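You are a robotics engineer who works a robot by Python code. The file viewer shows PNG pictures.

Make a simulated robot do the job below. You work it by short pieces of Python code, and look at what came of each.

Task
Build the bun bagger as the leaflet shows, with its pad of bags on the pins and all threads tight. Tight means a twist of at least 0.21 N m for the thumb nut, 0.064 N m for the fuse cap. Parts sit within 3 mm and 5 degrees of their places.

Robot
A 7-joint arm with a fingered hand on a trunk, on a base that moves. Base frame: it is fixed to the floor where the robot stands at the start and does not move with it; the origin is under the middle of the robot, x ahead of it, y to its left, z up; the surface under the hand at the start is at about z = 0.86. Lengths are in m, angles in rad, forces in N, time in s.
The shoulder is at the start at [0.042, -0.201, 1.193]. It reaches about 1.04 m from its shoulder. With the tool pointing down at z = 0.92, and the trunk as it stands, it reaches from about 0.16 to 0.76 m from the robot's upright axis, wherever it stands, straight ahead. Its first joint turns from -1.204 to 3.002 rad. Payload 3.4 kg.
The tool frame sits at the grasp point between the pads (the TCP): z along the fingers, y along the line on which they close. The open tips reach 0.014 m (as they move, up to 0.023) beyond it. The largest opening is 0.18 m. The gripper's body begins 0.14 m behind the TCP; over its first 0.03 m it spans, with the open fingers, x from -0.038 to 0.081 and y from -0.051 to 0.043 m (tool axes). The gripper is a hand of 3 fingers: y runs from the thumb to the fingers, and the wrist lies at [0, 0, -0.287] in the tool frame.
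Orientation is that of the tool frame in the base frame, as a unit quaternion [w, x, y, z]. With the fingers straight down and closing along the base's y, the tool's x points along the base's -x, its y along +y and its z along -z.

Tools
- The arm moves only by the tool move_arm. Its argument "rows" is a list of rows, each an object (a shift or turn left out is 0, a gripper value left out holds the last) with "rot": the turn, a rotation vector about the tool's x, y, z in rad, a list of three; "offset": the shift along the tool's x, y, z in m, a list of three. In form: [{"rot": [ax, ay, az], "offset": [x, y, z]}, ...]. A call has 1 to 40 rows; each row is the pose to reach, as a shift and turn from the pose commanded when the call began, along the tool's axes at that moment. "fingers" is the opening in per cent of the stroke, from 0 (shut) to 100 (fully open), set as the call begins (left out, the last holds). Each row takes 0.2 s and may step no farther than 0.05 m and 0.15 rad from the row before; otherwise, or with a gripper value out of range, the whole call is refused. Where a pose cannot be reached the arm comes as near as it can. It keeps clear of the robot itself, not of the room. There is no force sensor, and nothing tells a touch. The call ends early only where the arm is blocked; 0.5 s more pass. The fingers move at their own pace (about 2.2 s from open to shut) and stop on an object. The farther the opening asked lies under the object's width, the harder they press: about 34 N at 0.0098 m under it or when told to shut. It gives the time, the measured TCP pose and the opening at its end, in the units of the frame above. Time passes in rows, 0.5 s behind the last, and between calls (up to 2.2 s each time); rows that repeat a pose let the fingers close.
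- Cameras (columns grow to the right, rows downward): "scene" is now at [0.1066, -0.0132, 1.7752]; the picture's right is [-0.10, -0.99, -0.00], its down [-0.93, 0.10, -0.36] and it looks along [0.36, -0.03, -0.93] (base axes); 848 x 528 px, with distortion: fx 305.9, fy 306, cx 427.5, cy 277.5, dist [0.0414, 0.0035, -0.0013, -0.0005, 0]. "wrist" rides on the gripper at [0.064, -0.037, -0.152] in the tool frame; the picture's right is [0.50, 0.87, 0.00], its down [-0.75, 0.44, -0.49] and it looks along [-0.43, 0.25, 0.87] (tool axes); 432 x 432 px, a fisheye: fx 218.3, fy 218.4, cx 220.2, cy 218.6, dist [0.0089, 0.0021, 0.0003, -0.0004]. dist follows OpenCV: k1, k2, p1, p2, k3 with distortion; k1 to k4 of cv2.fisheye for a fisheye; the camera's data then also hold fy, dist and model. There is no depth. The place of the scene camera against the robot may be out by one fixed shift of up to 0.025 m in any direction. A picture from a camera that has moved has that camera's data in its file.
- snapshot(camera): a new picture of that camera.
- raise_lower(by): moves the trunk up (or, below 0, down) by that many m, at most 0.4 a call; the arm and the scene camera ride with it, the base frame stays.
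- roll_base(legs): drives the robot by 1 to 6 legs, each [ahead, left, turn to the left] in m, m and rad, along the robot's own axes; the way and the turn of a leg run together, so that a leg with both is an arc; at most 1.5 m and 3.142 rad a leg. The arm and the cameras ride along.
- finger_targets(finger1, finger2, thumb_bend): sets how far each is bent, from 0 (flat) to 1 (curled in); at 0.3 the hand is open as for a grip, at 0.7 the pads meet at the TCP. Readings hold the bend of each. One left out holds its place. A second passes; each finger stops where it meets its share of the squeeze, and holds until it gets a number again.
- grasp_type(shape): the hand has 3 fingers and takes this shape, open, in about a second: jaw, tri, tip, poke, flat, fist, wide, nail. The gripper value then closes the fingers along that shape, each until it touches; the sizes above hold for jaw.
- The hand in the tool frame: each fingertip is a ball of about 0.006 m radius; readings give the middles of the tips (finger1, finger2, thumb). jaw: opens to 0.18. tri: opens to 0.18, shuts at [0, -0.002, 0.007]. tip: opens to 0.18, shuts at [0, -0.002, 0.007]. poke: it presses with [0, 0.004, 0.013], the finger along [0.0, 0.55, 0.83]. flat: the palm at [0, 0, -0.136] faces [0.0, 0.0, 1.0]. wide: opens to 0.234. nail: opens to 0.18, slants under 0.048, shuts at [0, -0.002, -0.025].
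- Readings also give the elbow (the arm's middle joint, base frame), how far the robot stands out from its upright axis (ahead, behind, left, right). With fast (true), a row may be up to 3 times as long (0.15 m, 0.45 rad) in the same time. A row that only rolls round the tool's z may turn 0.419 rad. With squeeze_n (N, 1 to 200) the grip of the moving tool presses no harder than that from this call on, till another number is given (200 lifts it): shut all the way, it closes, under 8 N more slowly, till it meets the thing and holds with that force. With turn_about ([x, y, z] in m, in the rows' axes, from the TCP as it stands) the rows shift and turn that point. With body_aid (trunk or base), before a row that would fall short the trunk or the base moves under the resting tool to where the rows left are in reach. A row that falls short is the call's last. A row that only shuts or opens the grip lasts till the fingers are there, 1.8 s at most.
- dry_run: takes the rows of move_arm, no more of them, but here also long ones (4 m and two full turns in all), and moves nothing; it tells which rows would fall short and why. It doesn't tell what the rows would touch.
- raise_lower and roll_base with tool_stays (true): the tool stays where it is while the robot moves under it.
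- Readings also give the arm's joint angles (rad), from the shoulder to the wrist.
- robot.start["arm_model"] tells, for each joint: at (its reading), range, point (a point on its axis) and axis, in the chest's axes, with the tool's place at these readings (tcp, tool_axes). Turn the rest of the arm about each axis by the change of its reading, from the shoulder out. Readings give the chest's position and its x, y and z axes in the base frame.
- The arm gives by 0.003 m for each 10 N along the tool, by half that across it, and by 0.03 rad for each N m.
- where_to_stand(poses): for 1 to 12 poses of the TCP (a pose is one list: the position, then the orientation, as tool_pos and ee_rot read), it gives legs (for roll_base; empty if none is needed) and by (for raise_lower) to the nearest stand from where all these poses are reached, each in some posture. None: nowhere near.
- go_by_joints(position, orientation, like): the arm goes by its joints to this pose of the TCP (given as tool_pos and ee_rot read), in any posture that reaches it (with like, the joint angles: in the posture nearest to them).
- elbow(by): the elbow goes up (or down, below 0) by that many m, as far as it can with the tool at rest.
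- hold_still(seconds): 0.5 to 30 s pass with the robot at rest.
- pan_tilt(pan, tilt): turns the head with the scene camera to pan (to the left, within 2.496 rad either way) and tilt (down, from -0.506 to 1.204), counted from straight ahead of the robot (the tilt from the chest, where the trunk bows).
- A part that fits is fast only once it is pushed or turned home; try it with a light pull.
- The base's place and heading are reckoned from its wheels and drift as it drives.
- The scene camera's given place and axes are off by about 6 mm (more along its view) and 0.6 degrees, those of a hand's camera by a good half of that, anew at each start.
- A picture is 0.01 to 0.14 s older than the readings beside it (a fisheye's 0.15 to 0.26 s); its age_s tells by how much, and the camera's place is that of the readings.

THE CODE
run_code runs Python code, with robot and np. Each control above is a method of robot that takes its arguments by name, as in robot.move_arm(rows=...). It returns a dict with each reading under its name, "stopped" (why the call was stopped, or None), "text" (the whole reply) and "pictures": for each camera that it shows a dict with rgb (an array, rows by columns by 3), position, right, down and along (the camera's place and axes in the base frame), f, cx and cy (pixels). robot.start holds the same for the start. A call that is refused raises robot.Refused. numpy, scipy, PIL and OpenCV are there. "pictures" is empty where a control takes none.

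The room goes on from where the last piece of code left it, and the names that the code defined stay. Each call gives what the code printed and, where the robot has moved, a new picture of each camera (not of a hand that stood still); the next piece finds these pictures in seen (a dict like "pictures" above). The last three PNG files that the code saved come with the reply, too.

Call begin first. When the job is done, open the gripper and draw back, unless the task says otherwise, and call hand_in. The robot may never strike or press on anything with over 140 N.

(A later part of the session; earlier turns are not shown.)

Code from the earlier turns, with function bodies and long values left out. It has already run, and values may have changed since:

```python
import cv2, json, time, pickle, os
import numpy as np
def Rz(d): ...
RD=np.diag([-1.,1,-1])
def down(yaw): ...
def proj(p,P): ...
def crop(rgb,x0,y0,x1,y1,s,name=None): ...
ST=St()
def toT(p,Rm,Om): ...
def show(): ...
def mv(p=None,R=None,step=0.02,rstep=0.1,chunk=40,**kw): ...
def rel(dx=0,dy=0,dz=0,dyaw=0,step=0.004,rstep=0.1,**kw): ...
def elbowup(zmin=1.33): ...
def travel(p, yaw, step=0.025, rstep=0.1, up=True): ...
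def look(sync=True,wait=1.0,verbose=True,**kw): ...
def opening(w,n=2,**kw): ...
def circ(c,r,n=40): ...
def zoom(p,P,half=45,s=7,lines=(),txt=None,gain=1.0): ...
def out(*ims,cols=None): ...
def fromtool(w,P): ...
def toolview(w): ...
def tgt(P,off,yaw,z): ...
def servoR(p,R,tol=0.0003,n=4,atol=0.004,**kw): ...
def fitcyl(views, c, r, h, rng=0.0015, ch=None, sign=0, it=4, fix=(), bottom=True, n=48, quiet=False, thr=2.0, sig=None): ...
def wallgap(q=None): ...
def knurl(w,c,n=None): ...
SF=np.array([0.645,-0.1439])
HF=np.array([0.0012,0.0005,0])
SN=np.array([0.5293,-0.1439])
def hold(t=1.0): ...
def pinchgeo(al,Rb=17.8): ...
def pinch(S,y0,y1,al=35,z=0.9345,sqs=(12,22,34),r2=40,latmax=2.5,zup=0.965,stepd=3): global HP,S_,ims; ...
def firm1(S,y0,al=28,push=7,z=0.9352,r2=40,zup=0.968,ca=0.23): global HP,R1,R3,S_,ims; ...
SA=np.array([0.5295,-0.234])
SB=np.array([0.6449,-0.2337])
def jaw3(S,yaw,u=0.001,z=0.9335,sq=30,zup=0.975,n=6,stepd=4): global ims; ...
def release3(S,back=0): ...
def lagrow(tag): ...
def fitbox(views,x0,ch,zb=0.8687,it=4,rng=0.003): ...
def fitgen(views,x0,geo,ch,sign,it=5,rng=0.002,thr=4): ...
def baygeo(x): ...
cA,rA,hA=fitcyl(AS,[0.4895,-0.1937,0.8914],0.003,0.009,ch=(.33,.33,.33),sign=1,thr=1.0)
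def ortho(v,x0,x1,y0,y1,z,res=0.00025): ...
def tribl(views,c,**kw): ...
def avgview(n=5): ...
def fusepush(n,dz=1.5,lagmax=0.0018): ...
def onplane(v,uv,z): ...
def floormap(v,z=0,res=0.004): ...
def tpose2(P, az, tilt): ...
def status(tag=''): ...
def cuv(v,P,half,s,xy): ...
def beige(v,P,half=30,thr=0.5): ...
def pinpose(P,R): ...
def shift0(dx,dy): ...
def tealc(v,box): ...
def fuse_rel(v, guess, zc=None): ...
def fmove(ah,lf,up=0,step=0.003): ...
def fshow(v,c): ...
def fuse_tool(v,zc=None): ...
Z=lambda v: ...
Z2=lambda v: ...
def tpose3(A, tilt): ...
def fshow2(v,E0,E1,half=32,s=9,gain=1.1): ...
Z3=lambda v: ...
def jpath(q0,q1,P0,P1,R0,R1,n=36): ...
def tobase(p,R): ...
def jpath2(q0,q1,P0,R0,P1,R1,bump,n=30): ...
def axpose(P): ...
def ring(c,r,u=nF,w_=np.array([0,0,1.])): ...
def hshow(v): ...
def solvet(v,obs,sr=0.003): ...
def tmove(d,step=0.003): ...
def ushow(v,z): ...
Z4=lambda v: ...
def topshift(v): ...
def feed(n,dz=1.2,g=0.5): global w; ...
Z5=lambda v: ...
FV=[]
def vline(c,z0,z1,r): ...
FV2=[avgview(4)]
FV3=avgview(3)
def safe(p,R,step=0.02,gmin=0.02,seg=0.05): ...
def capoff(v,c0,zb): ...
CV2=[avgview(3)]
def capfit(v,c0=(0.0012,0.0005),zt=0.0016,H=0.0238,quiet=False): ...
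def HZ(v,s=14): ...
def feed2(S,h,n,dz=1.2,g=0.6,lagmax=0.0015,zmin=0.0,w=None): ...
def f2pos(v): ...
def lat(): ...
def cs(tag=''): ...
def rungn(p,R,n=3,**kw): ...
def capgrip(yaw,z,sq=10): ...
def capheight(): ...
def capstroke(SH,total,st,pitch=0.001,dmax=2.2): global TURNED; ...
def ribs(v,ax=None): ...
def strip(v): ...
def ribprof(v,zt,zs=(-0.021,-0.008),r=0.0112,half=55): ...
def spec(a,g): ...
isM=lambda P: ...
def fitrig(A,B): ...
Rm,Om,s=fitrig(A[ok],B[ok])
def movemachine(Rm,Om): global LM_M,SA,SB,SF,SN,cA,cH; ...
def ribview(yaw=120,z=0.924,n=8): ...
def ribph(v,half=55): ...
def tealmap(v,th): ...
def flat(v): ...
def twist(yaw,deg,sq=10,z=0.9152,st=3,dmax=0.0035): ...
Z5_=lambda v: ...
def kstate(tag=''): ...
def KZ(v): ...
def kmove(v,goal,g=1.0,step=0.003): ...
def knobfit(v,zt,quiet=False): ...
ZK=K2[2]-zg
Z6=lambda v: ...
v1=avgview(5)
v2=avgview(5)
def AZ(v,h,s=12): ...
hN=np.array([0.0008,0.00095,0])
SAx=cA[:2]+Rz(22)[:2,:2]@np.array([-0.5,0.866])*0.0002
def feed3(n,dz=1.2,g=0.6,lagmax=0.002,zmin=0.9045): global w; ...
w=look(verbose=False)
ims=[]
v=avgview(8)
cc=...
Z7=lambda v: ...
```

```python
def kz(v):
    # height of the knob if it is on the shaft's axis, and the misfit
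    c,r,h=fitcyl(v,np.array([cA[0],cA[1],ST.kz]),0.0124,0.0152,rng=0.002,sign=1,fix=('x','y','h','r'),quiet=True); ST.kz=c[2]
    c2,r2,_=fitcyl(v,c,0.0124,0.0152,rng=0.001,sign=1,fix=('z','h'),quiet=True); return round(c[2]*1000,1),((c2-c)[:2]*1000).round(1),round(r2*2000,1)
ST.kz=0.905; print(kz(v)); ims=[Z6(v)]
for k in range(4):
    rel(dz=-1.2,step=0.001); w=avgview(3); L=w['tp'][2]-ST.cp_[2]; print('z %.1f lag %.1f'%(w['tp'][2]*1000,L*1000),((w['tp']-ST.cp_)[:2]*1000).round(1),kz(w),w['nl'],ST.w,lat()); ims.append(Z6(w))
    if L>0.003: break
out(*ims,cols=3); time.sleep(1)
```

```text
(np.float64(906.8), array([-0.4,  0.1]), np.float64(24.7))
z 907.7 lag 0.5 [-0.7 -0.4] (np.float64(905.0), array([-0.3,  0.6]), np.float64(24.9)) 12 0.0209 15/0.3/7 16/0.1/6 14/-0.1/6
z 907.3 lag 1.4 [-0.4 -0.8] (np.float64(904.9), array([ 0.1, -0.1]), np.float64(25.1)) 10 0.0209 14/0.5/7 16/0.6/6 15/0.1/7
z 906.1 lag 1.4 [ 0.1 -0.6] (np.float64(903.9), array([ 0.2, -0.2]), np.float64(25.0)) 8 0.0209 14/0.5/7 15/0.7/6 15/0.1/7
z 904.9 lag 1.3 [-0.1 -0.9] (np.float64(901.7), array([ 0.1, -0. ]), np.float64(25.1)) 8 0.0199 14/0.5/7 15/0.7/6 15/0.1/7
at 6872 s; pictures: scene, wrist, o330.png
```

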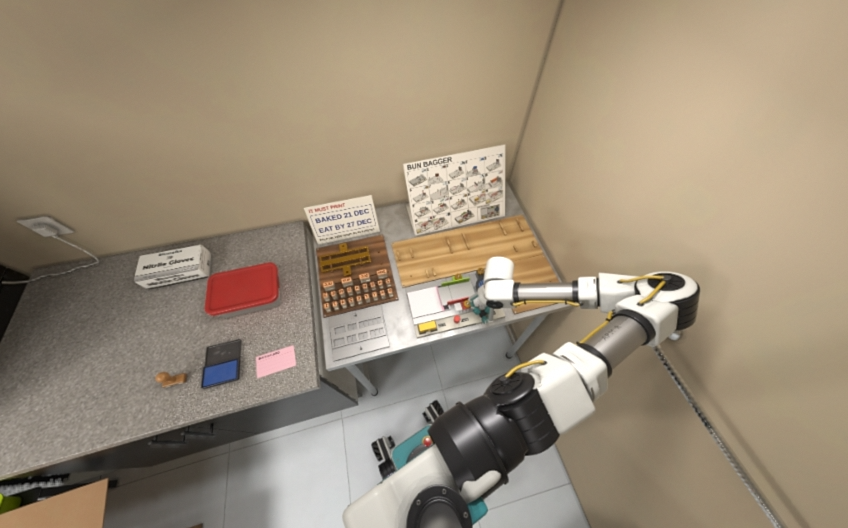

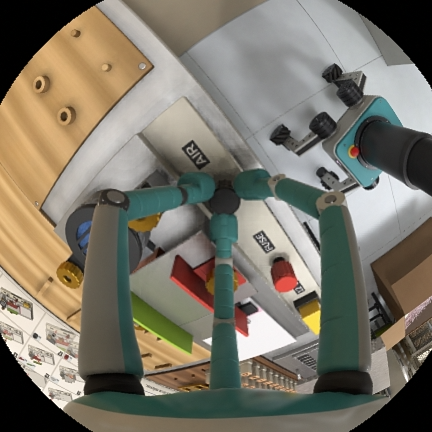

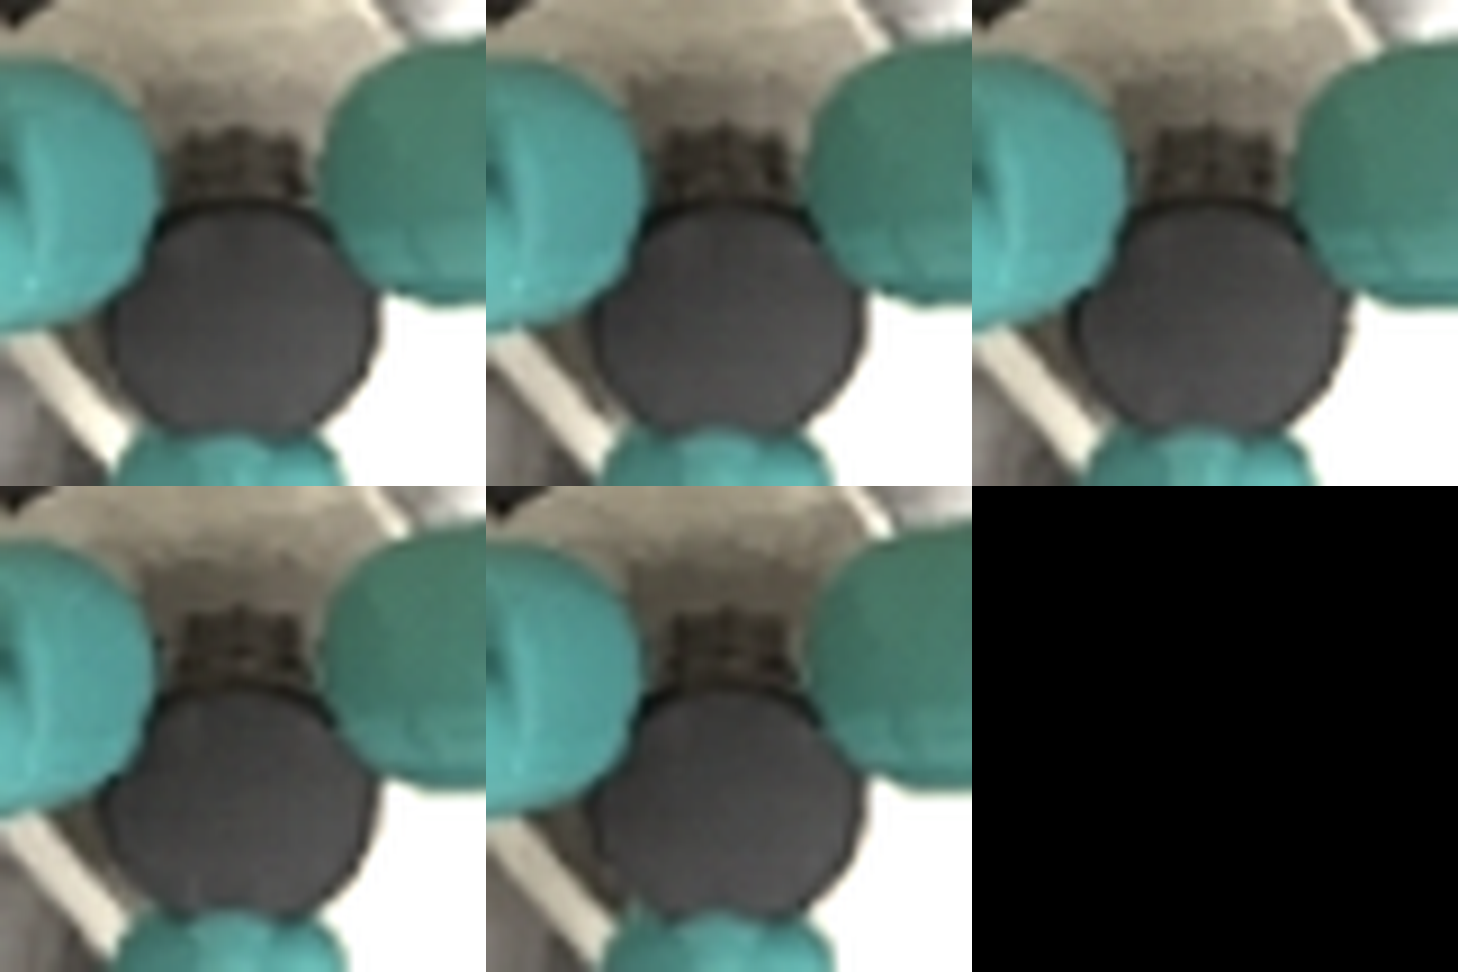

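```python
opening(0.028,n=2); rel(dz=6,step=0.002); v=avgview(3); print(kz(v),lat()); opening(0.034,n=1); rel(dz=20,step=0.005)
def knobheight():
    mv([ST.cp_[0],ST.cp_[1],max(ST.cp_[2],0.945)],step=0.006); opening(0.034,n=1); V=[]
    for yw in (22,-98,130):
        mv([cA[0],cA[1],0.965],step=0.008); travel([cA[0],cA[1],0.965],yw); elbowup(1.33); mv([cA[0],cA[1],0.952],step=0.008); V.append(avgview(4))
    mv([cA[0],cA[1],0.965],step=0.008)
    c,r,h=fitcyl(V,[cA[0],cA[1],ST.kz],0.0124,0.0152,rng=0.002,sign=1,fix=('h',)); ST.kz=c[2]; print('off axis',((c-cA)[:2]*1000).round(2),[x['nl'] for x in V]); return V,c,r,h
V,c,r,h=knobheight()
out(*[zoom(x,c-[0,0,0.006],24,10,gain=1.5,lines=[circ(c,r),circ(c-[0,0,h],r)]) for x in V],cols=3); time.sleep(1)
```

```text
(np.float64(896.9), array([-0.2,  0.1]), np.float64(24.8)) 19/-0.5/6 20/0.0/7 18/0.4/7
cyl [ 489.3  -187.63  898.32] d 24.55 h 15.20 n 141 med 0.38 sd [0.07 0.08 0.22 0.05 0.01]
off axis [-0.19  0.39] [14, 8, 6]
at 6908 s; pictures: scene, wrist, o331.png
```

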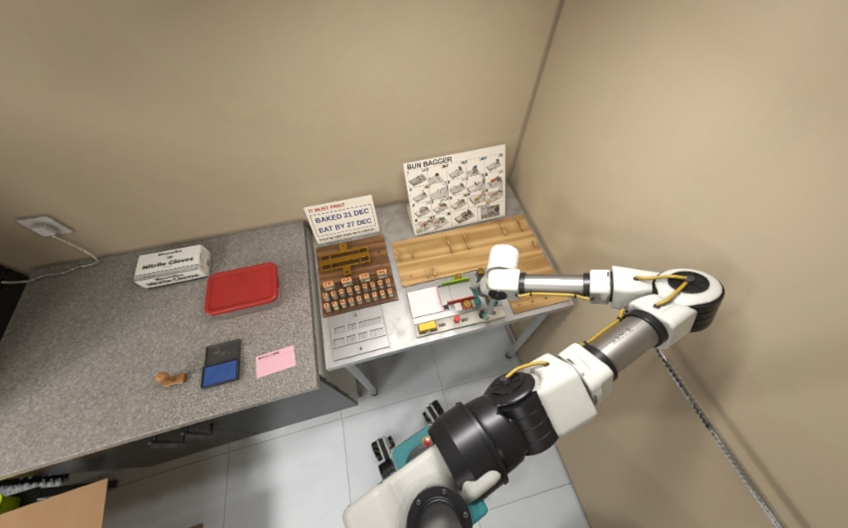

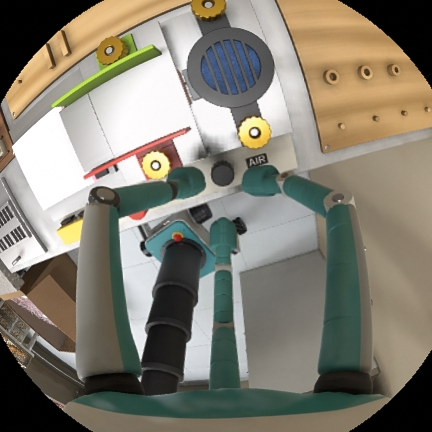

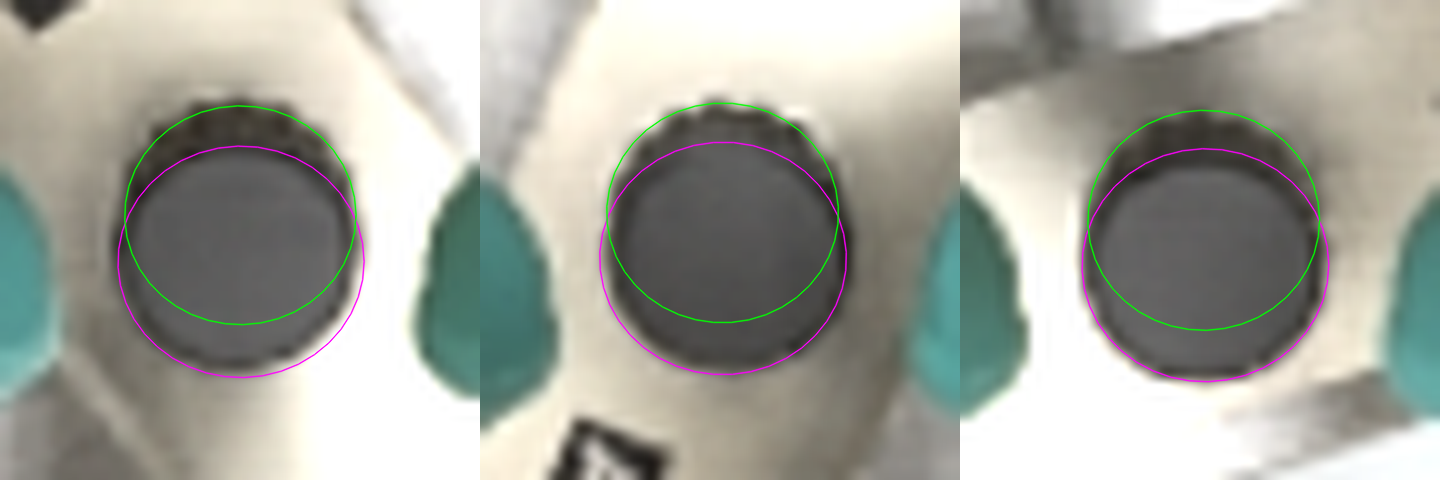

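```python
travel([cA[0],cA[1],0.965],22); elbowup(1.33)
opening(0.003,n=2,squeeze_n=30); hold(0.5); print(lat())
mv([cA[0],cA[1],0.925],22,step=0.006)
w=servoR(tgt(cA,HF,22,0.917),down(22),tol=0.0005,n=2,atol=0.03); ims=[Z7(w)]
for k in range(12):
    rel(dz=-1.4,step=0.002); w=look(sync=False,verbose=False,wait=0.6); L=w['tp'][2]-ST.cp_[2]; print('z %.1f lag %.1f'%(w['tp'][2]*1000,L*1000),((w['tp']-ST.cp_)[:2]*1000).round(1),w['nl'],lat())
    if L>0.008 or np.linalg.norm((w['tp']-ST.cp_)[:2])>0.004: break
ims.append(Z7(w)); mv([ST.cp_[0],ST.cp_[1],0.93],step=0.004)
V,c,r,h=knobheight()
out(*ims,cols=2); time.sleep(1)
```

```text
-35/-14.0/-13 -29/-9.4/-7 -22/-1.0/-4
servo 2 err [ 0.14 -0.05  0.5 ] ang [-0.2 -0.1 -6.2] n 8
z 915.3 lag 0.2 [ 0.3 -0.6] 12 -12/-8.9/2 -4/-11.2/4 -5/-0.3/5
z 913.8 lag 0.1 [-0.  0.] 11 -12/-8.9/2 -4/-11.2/4 -5/-0.3/5
z 912.6 lag 0.3 [-0.4 -0. ] 8 -12/-8.9/2 -4/-11.2/4 -5/-0.3/5
z 911.2 lag 0.3 [0.3 0.5] 10 -12/-8.9/2 -4/-11.2/4 -5/-0.3/5
z 910.0 lag 0.5 [ 0.6 -0.2] 8 -12/-8.9/2 -4/-11.2/4 -5/-0.3/5
z 908.8 lag 0.7 [ 0.2 -0.4] 8 -12/-8.9/2 -4/-11.2/4 -5/-0.3/5
z 909.2 lag 2.5 [ 0.2 -0.3] 7 -12/-8.9/2 -4/-11.2/4 -5/0.2/4
z 909.0 lag 3.8 [ 0.4 -0.4] 9 -12/-8.9/2 -4/-11.2/4 -5/0.2/4
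z 909.0 lag 5.1 [ 0.5 -0.4] 9 -12/-8.9/2 -4/-11.2/4 -5/0.2/4
z 908.9 lag 6.4 [ 0.4 -0.4] 9 -12/-8.9/2 -4/-11.2/4 -5/0.2/4
z 908.9 lag 7.8 [ 0.3 -0.4] 9 -12/-8.9/2 -4/-11.2/4 -5/0.2/4
z 908.8 lag 9.1 [ 0.3 -0.5] 9 -13/-9.3/1 -4/-11.2/4 -5/0.2/4
cyl [ 489.22 -187.72  899.02] d 24.61 h 15.20 n 143 med 0.34 sd [0.07 0.07 0.23 0.05 0.01]
off axis [-0.27  0.3 ] [15, 9, 6]
at 6977 s; pictures: scene, wrist, o332.png
```

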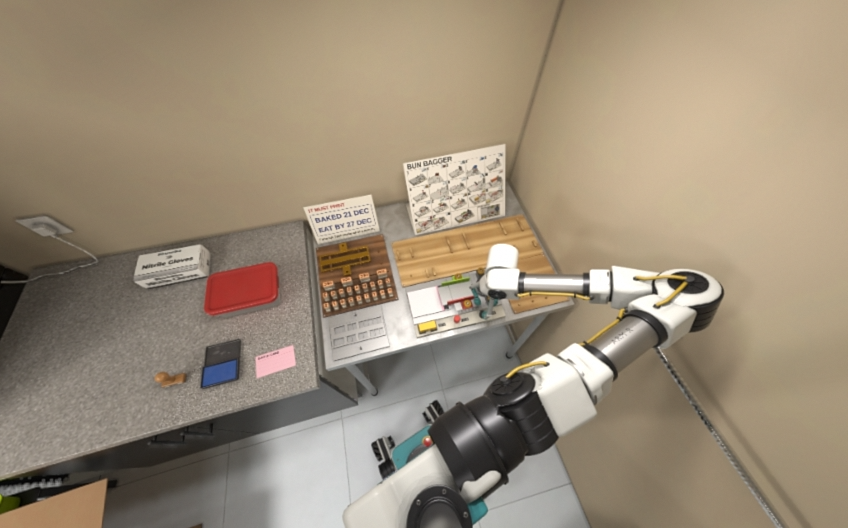

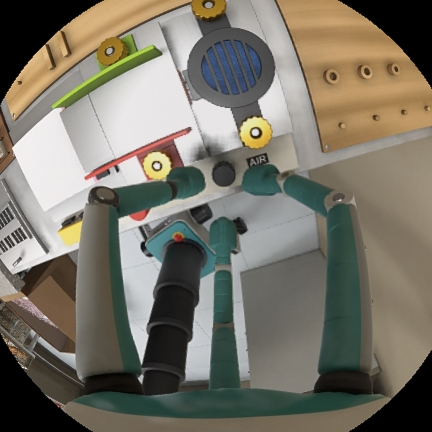

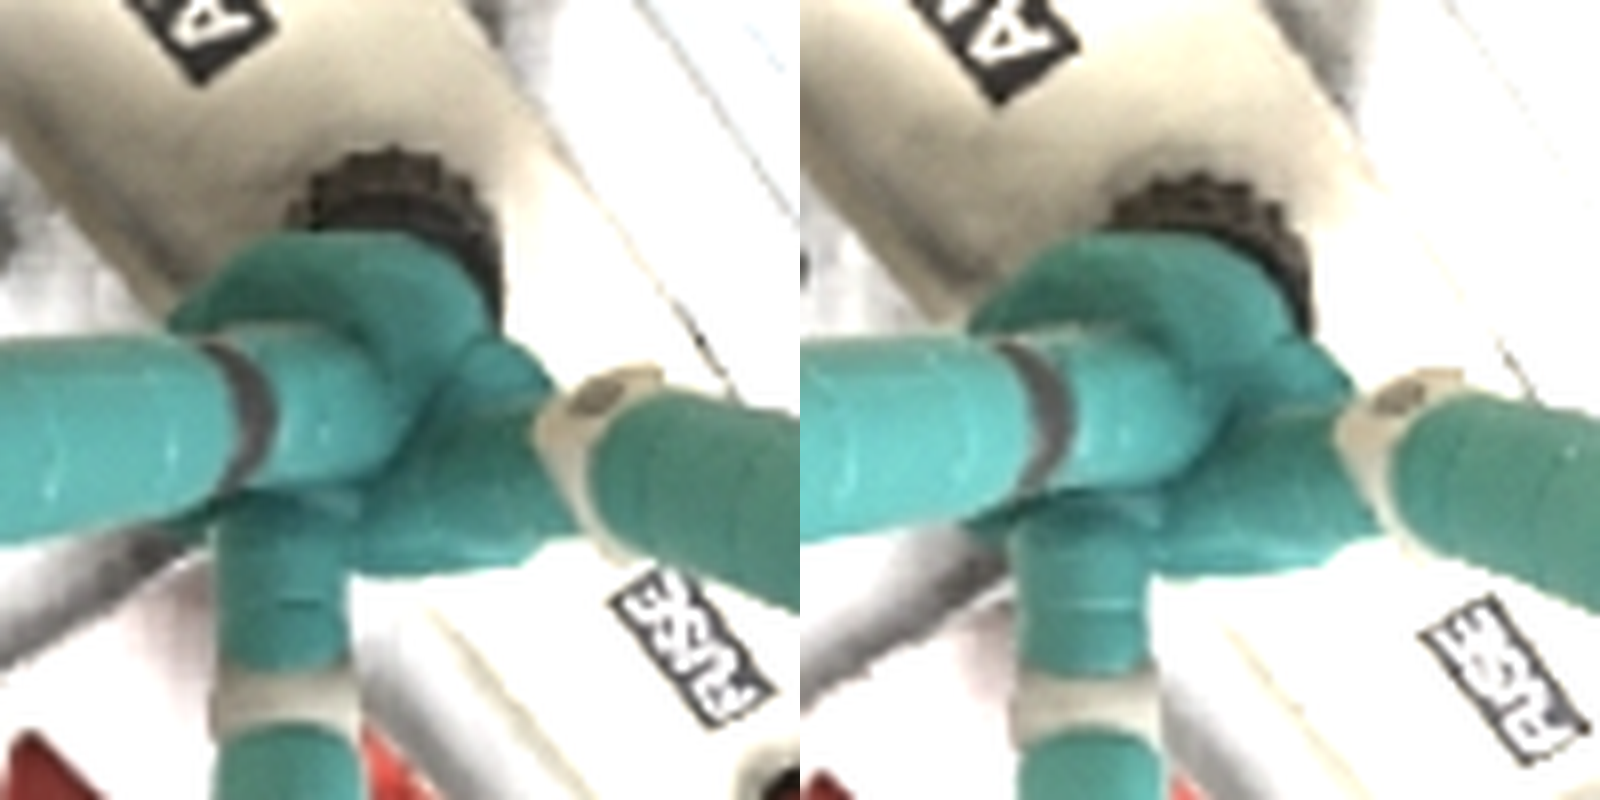

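```python
opening(0.12,n=2,squeeze_n=10); mv([ST.cp_[0],ST.cp_[1],1.0],step=0.012); FIN=[]
for P,yw in [((0.50,-0.20,1.0),130),((0.56,-0.20,1.0),20),((0.56,-0.10,1.0),-30),((0.54,0.0,0.99),-30),((0.55,-0.02,0.99),-110),((0.60,-0.12,1.0),-160)]:
    travel(P,yw); elbowup(1.33); v=avgview(5); FIN.append(v); print(v['nl'],wallgap())
out(*[cv2.resize(np.asarray(v['rgb']),(760,760),interpolation=cv2.INTER_CUBIC) for v in FIN],cols=3); time.sleep(1)
```

```text
18 (np.float64(0.0582904016742552), 'elbow')
8 (np.float64(0.07180887891793397), 'elbow')
15 (np.float64(0.10636530462672178), 'elbow')
21 (np.float64(0.15205271252155728), 'elbow')
28 (np.float64(0.14390650934384702), 'elbow')
7 (np.float64(0.11260834541846987), 'elbow')
at 7005 s; pictures: scene, wrist
```

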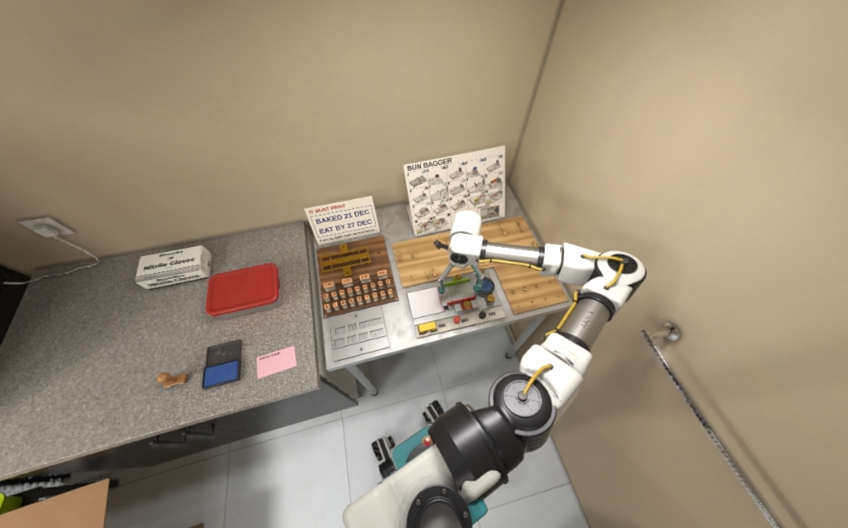

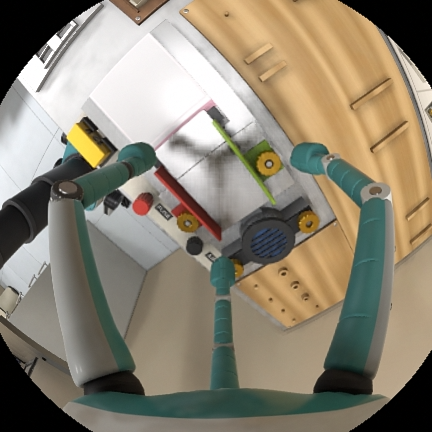

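View /workdir/final1.png

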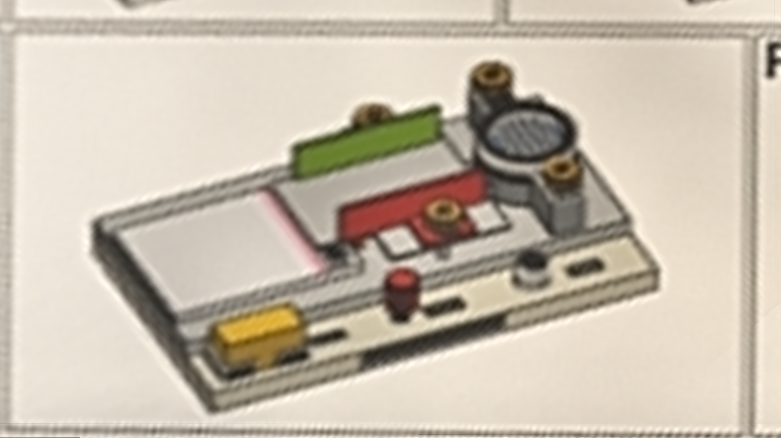

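```python
out(*[cv2.resize(np.asarray(v['rgb'])[20:380,36:396],(660,660),interpolation=cv2.INTER_CUBIC) for v in FIN],cols=3); time.sleep(2)
```

```text
at 7005 s; pictures: o334.png
```

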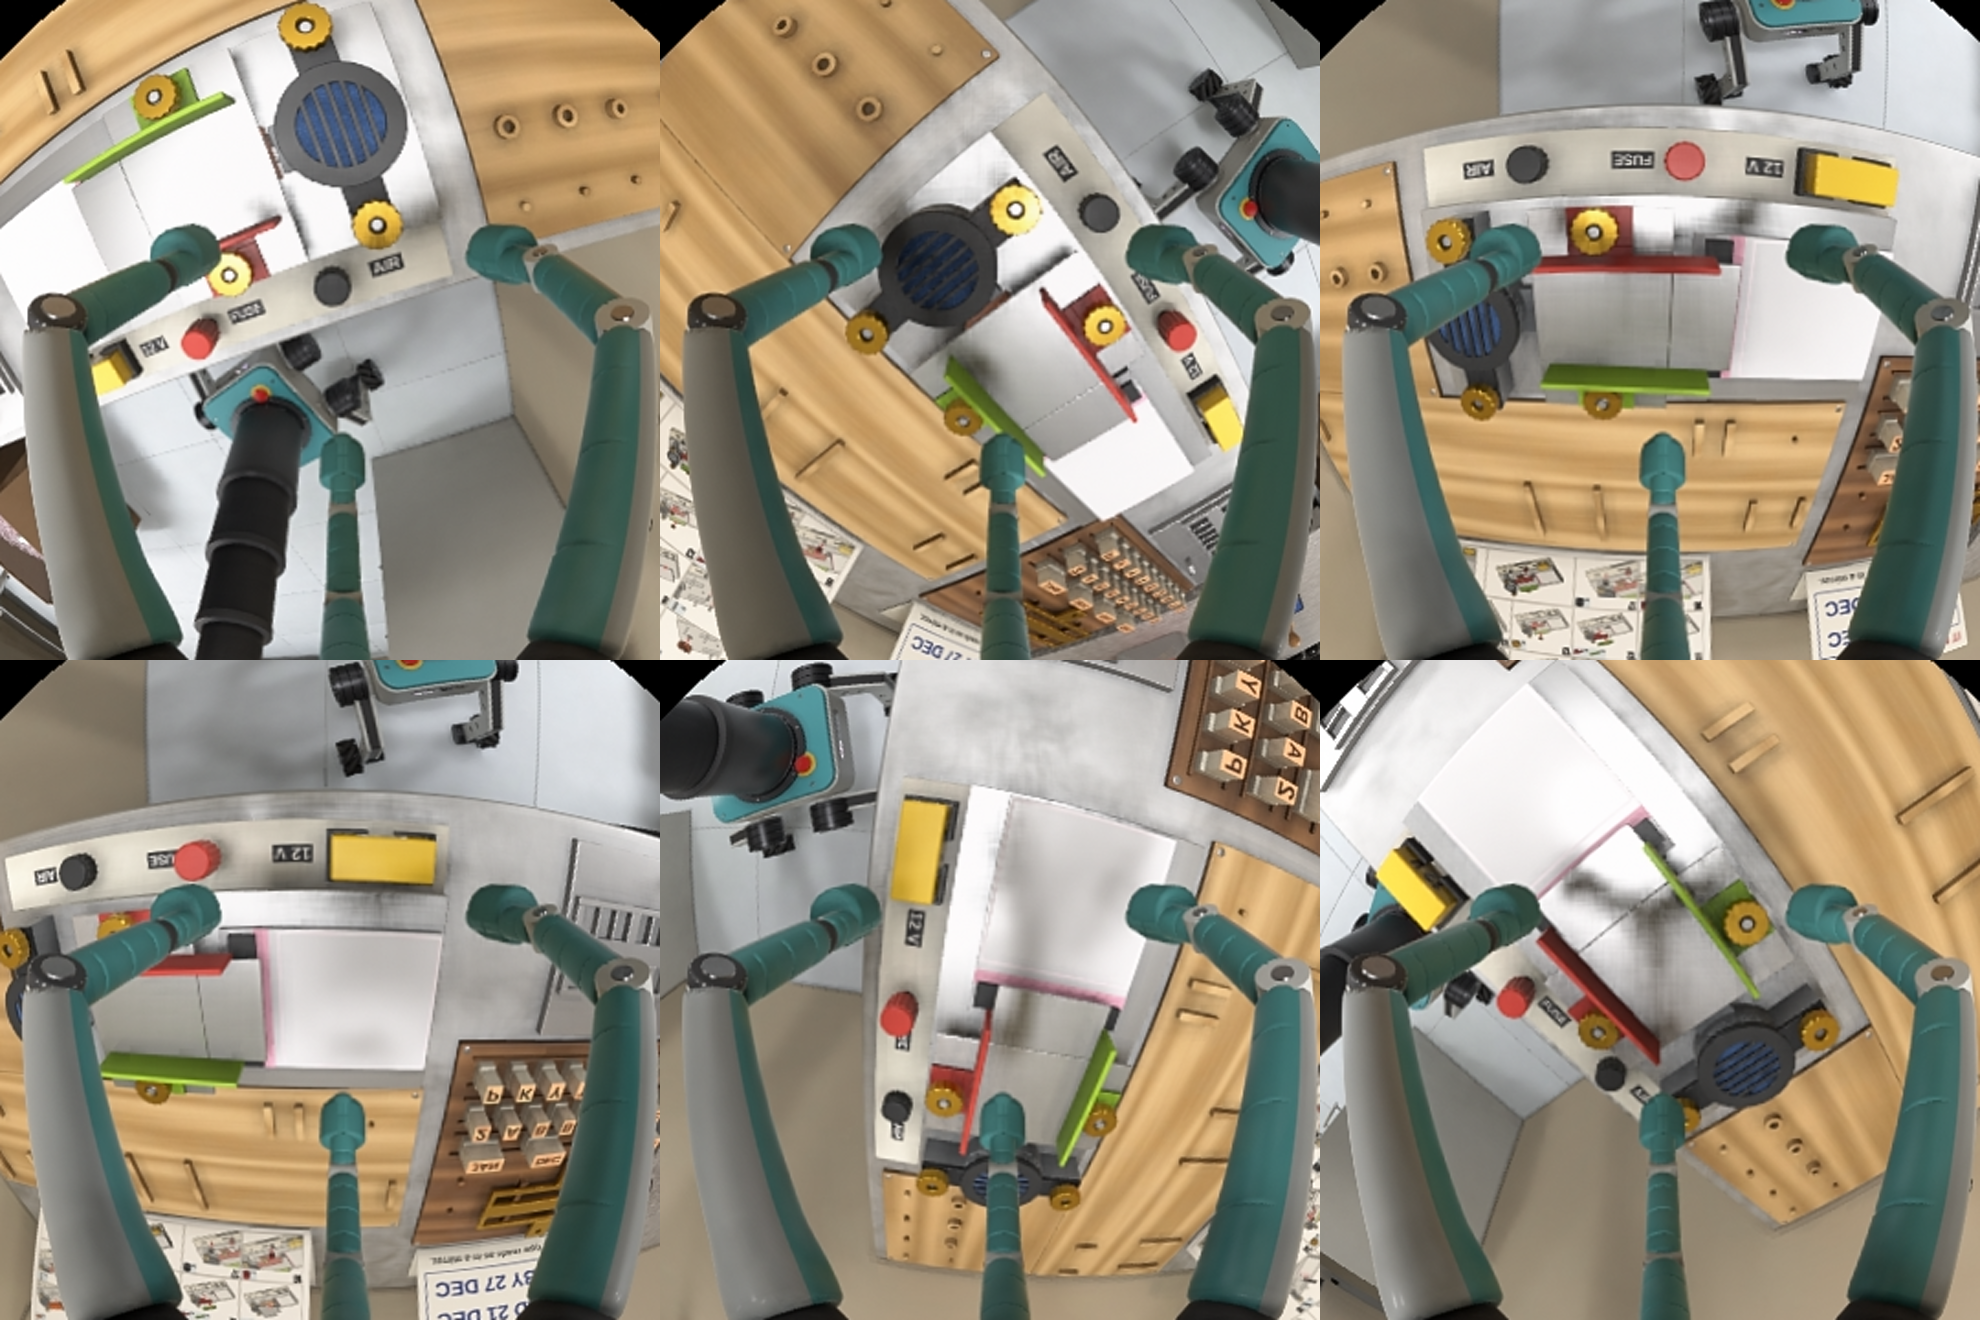

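View /workdir/final2.png

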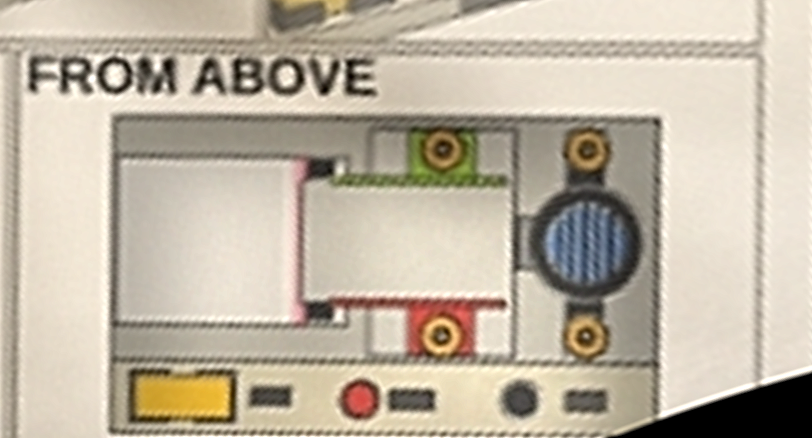

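```python
FM=[toT(v,Rm.T,-Rm.T@Om) for v in FIN]
def plan(v,z,x0=0.46,x1=0.68,y0=-0.29,y1=0.07,res=0.0004,rects=()):
    o=ortho(v,x0,x1,y0,y1,z,res).copy()
    for (xa,xb,ya,yb) in rects: cv2.rectangle(o,(int(round((y1-yb)/res)),int(round((x1-xb)/res))),(int(round((y1-ya)/res)),int(round((x1-xa)/res))),(255,0,255),1)
    cv2.putText(o,'z=%.0f'%(z*1000),(5,20),0,0.6,(255,0,0),2); return o
out(plan(FM[2],0.940),plan(FM[5],0.940),plan(FM[3],0.9005),plan(FV3,0.9005),cols=2)
b=dict(x0=0.46,x1=0.52,y0=-0.03,y1=0.06,res=0.00015)
out(plan(FM[3],0.9105,**b),plan(FM[4],0.9105,**b),plan(FV3,0.9105,**b),plan(FM[3],0.887,**b),plan(FM[4],0.887,**b),plan(FV3,0.887,**b),cols=3); time.sleep(2)
```

```text
at 7005 s; pictures: o335.png, o336.png
```

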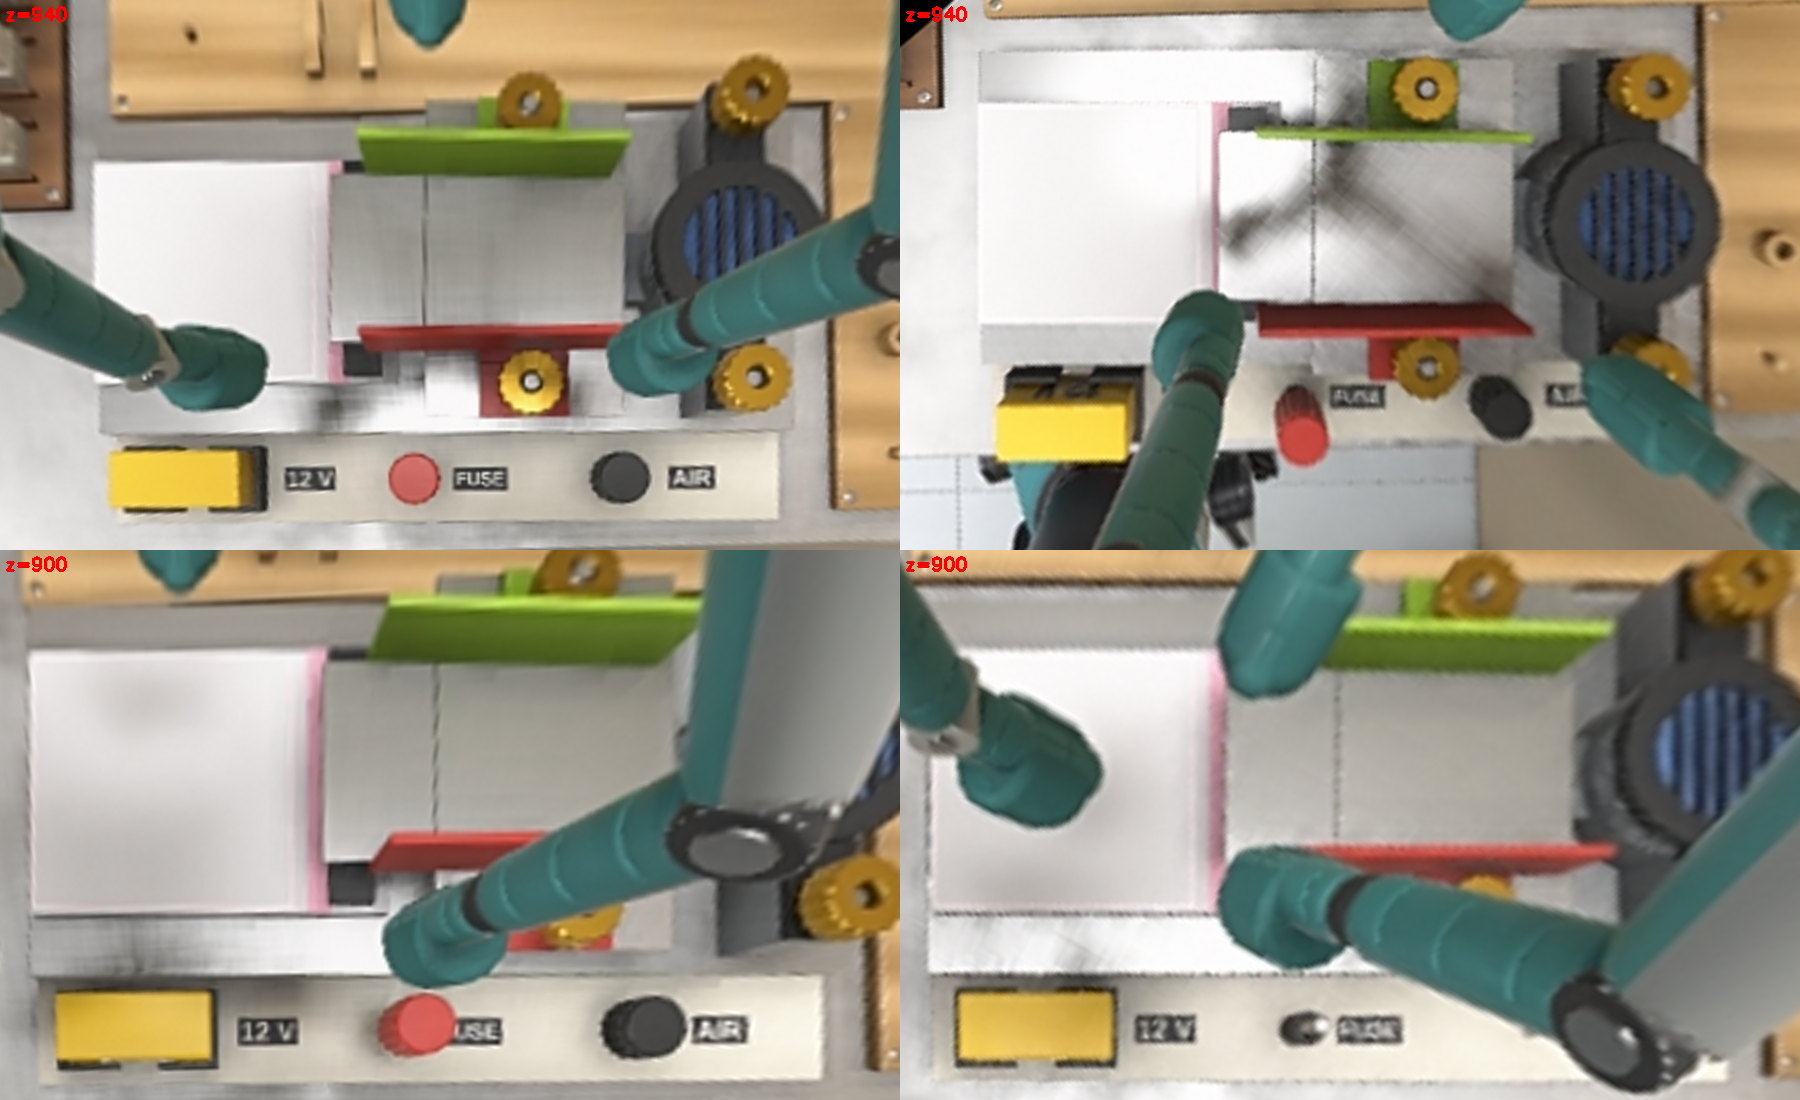

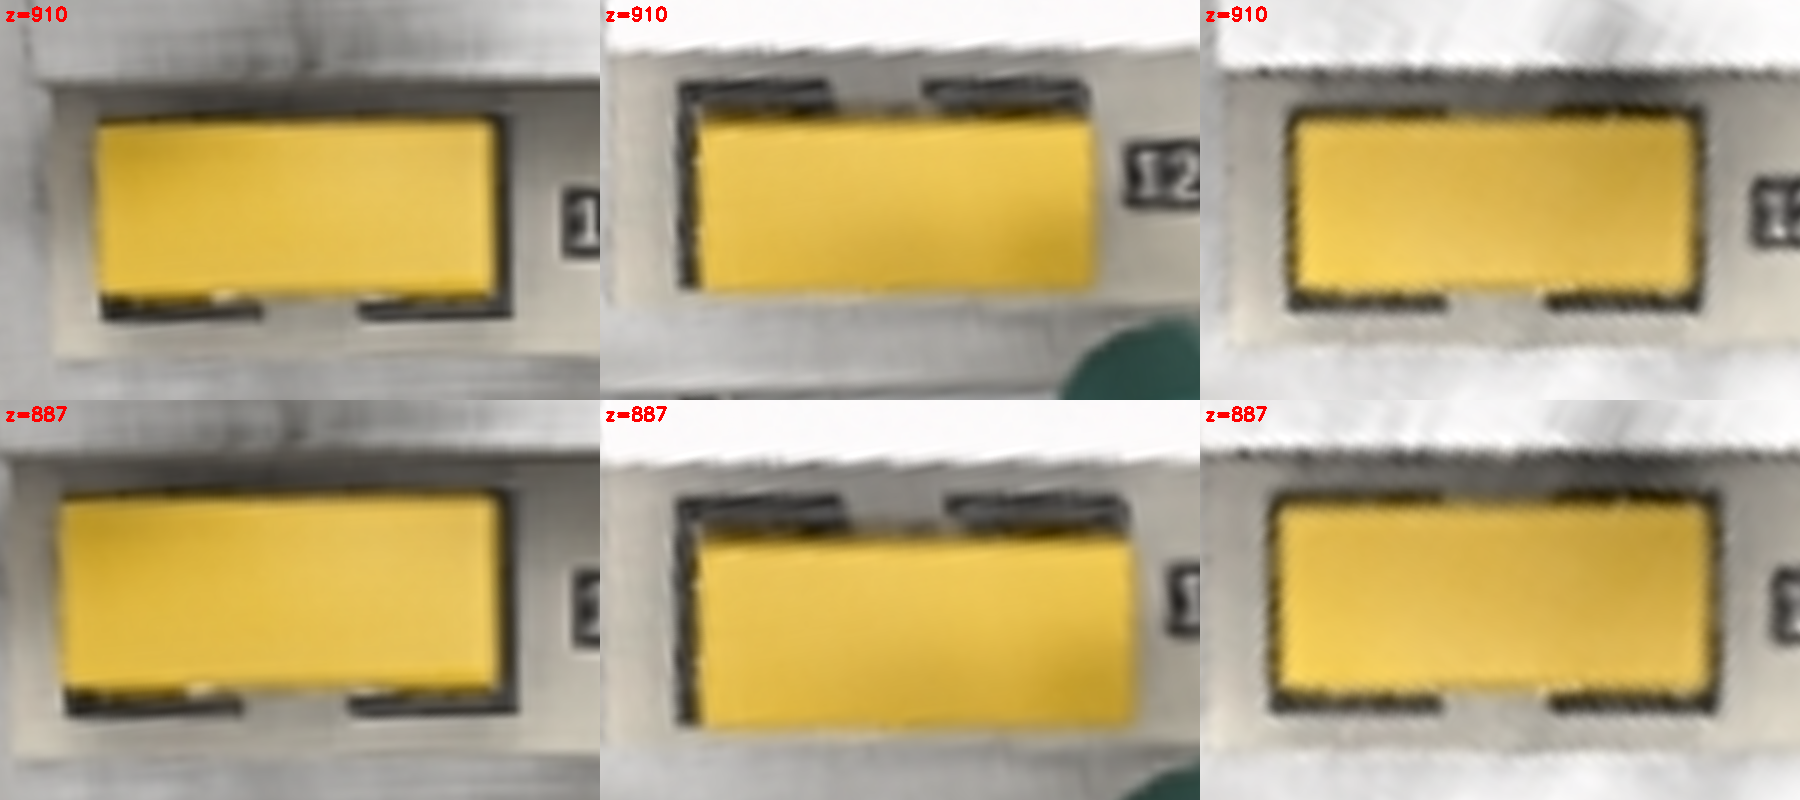

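```python
inv=lambda S:(Rm.T@(np.r_[S[:2],0]-Om))[:2]
NUTS={'near mid':(inv(SN),0.931),'far mid':(inv(SF),0.931),'near right':(inv(SA),0.9375),'far right':(inv(SB),0.9375)}
before=FV+FV2+[FV3]+CV2; after=FM+[toT(v,Rm.T,-Rm.T@Om) for v in V]
ims=[]
for nm,(S,z) in NUTS.items():
    c=np.r_[S,z]; print(nm,(c*1000).round(1))
    for tag,vs in(('before',before),('after',after)):
        o=[]; best=None
        for v in vs:
            d=c-v['position']; u,vv=proj(v,c)
            if np.linalg.norm(d)>0.30 or -d[2]/np.linalg.norm(d)<0.8 or not(30<u<400 and 30<vv<400): continue
            try: ph,amp=knurl(v,c,16)
            except Exception as e: continue
            if amp>4: o.append((round(float(ph%22.5),1),round(float(amp))))
            if best is None or amp>best[0]: best=(amp,v)
        print('  ',tag,o)
        ims.append(ortho(best[1],c[0]-0.018,c[0]+0.018,c[1]-0.018,c[1]+0.018,z,0.0001)[:360,:360] if best else np.zeros((360,360,3),np.uint8))
out(*ims[0::2],*ims[1::2],cols=4); time.sleep(2)
```

```text
near mid [ 529.3 -143.9  931. ]
   before [(12.9, 5)]
   after [(12.7, 6), (12.0, 7)]
far mid [ 645.  -143.9  931. ]
   before []
   after [(19.6, 5)]
near right [ 529.5 -234.   937.5]
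   before [(10.1, 7)]
   after [(10.6, 9), (10.5, 9), (8.5, 4)]
far right [ 644.9 -233.7  937.5]
   before []
   after [(2.7, 10)]
at 7005 s; pictures: o337.png
```

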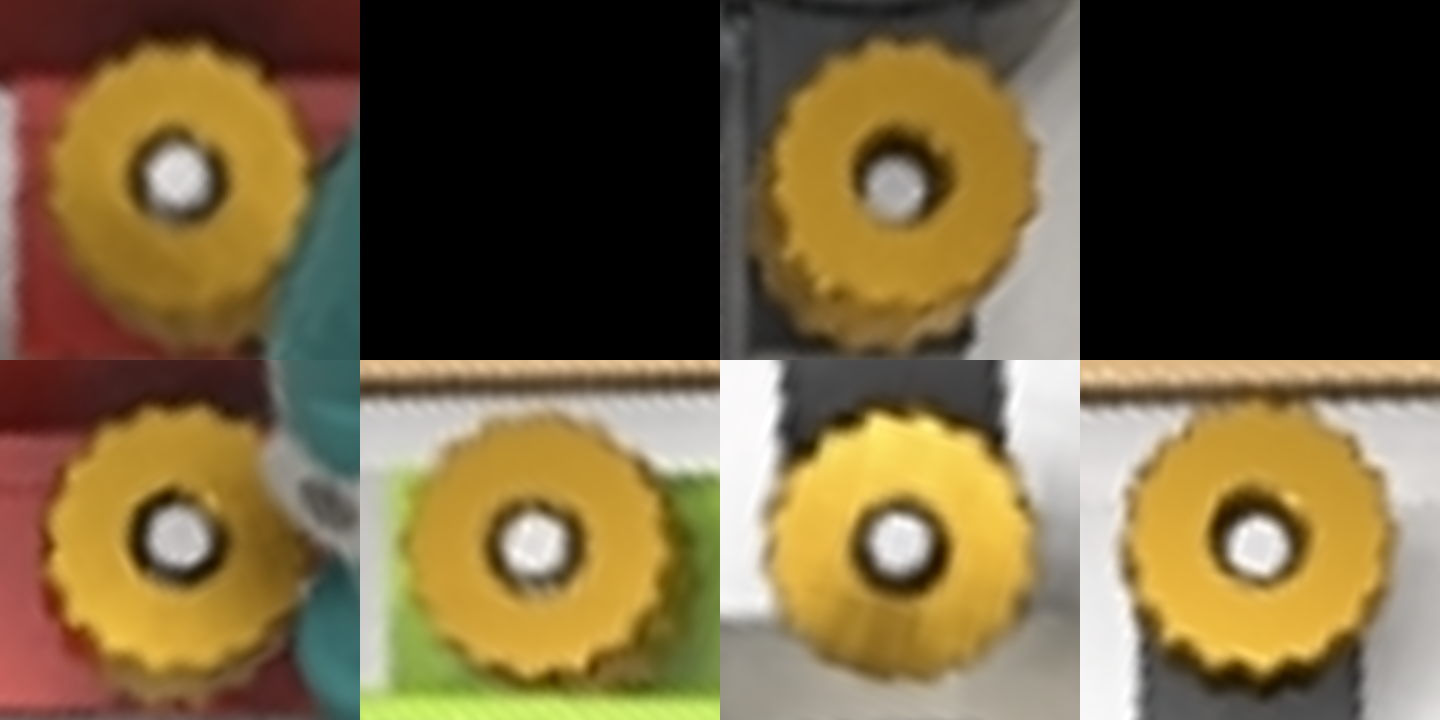

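```python
travel([0.55,-0.08,1.08],-80); elbowup(1.35); opening(0.16,n=2)
travel([0.45,-0.02,1.16],-50); elbowup(1.38); hold(2); status(); v=avgview(4)
out(cv2.resize(np.asarray(v['rgb']),(1000,1000),interpolation=cv2.INTER_CUBIC)); time.sleep(1.5)
```

```text
tcp [ 0.486 -0.04   1.133] el [ 0.34 -0.37  1.4 ] wr [ 0.48 -0.03  1.42] q [ 1.55  1.36 -1.45  2.53  1.65 -1.64  0.93] wall 0.112 xmax 0.53 chest 1.396
at 7015 s; pictures: scene, wrist, o338.png
```

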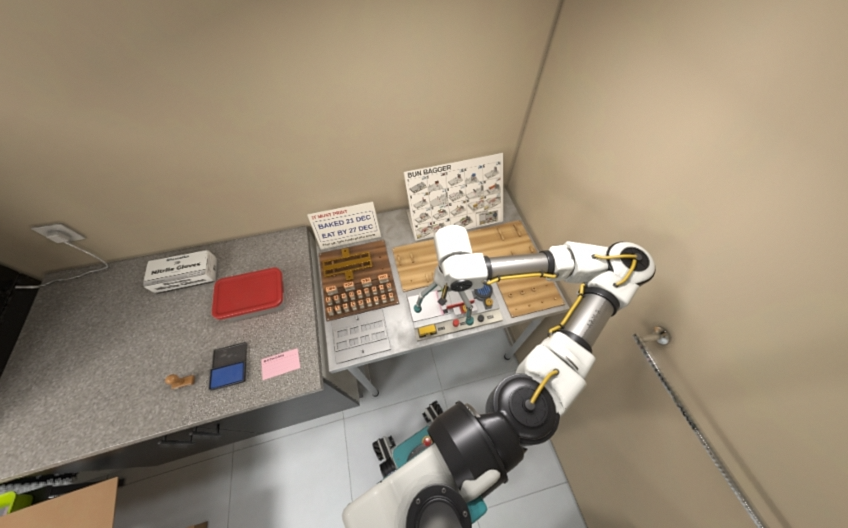

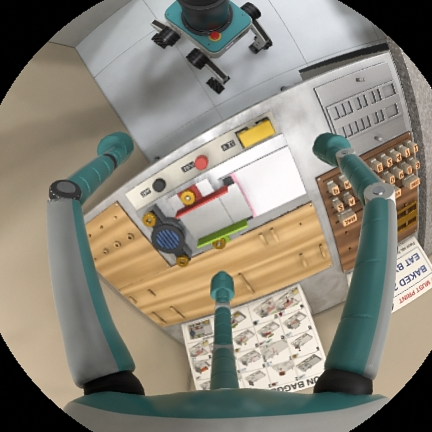

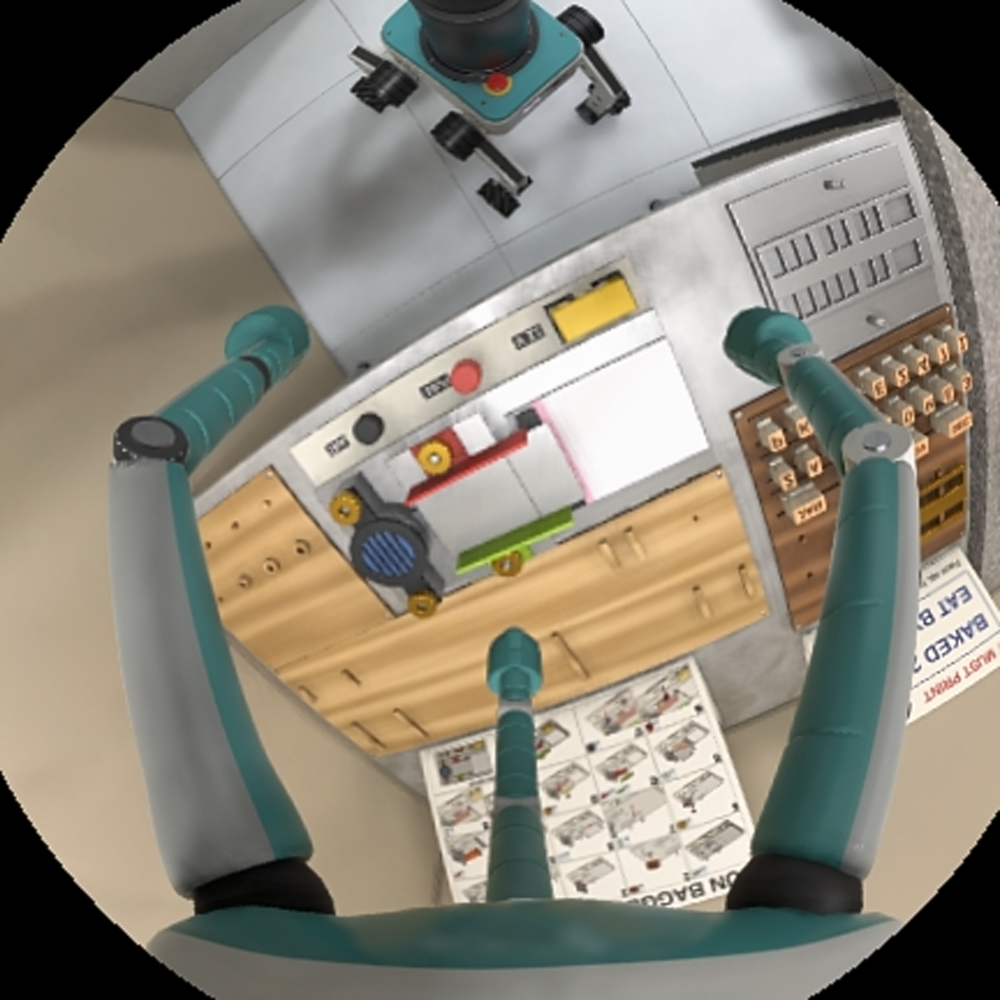

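Request:
hand_in()

```text
Handed in.
```

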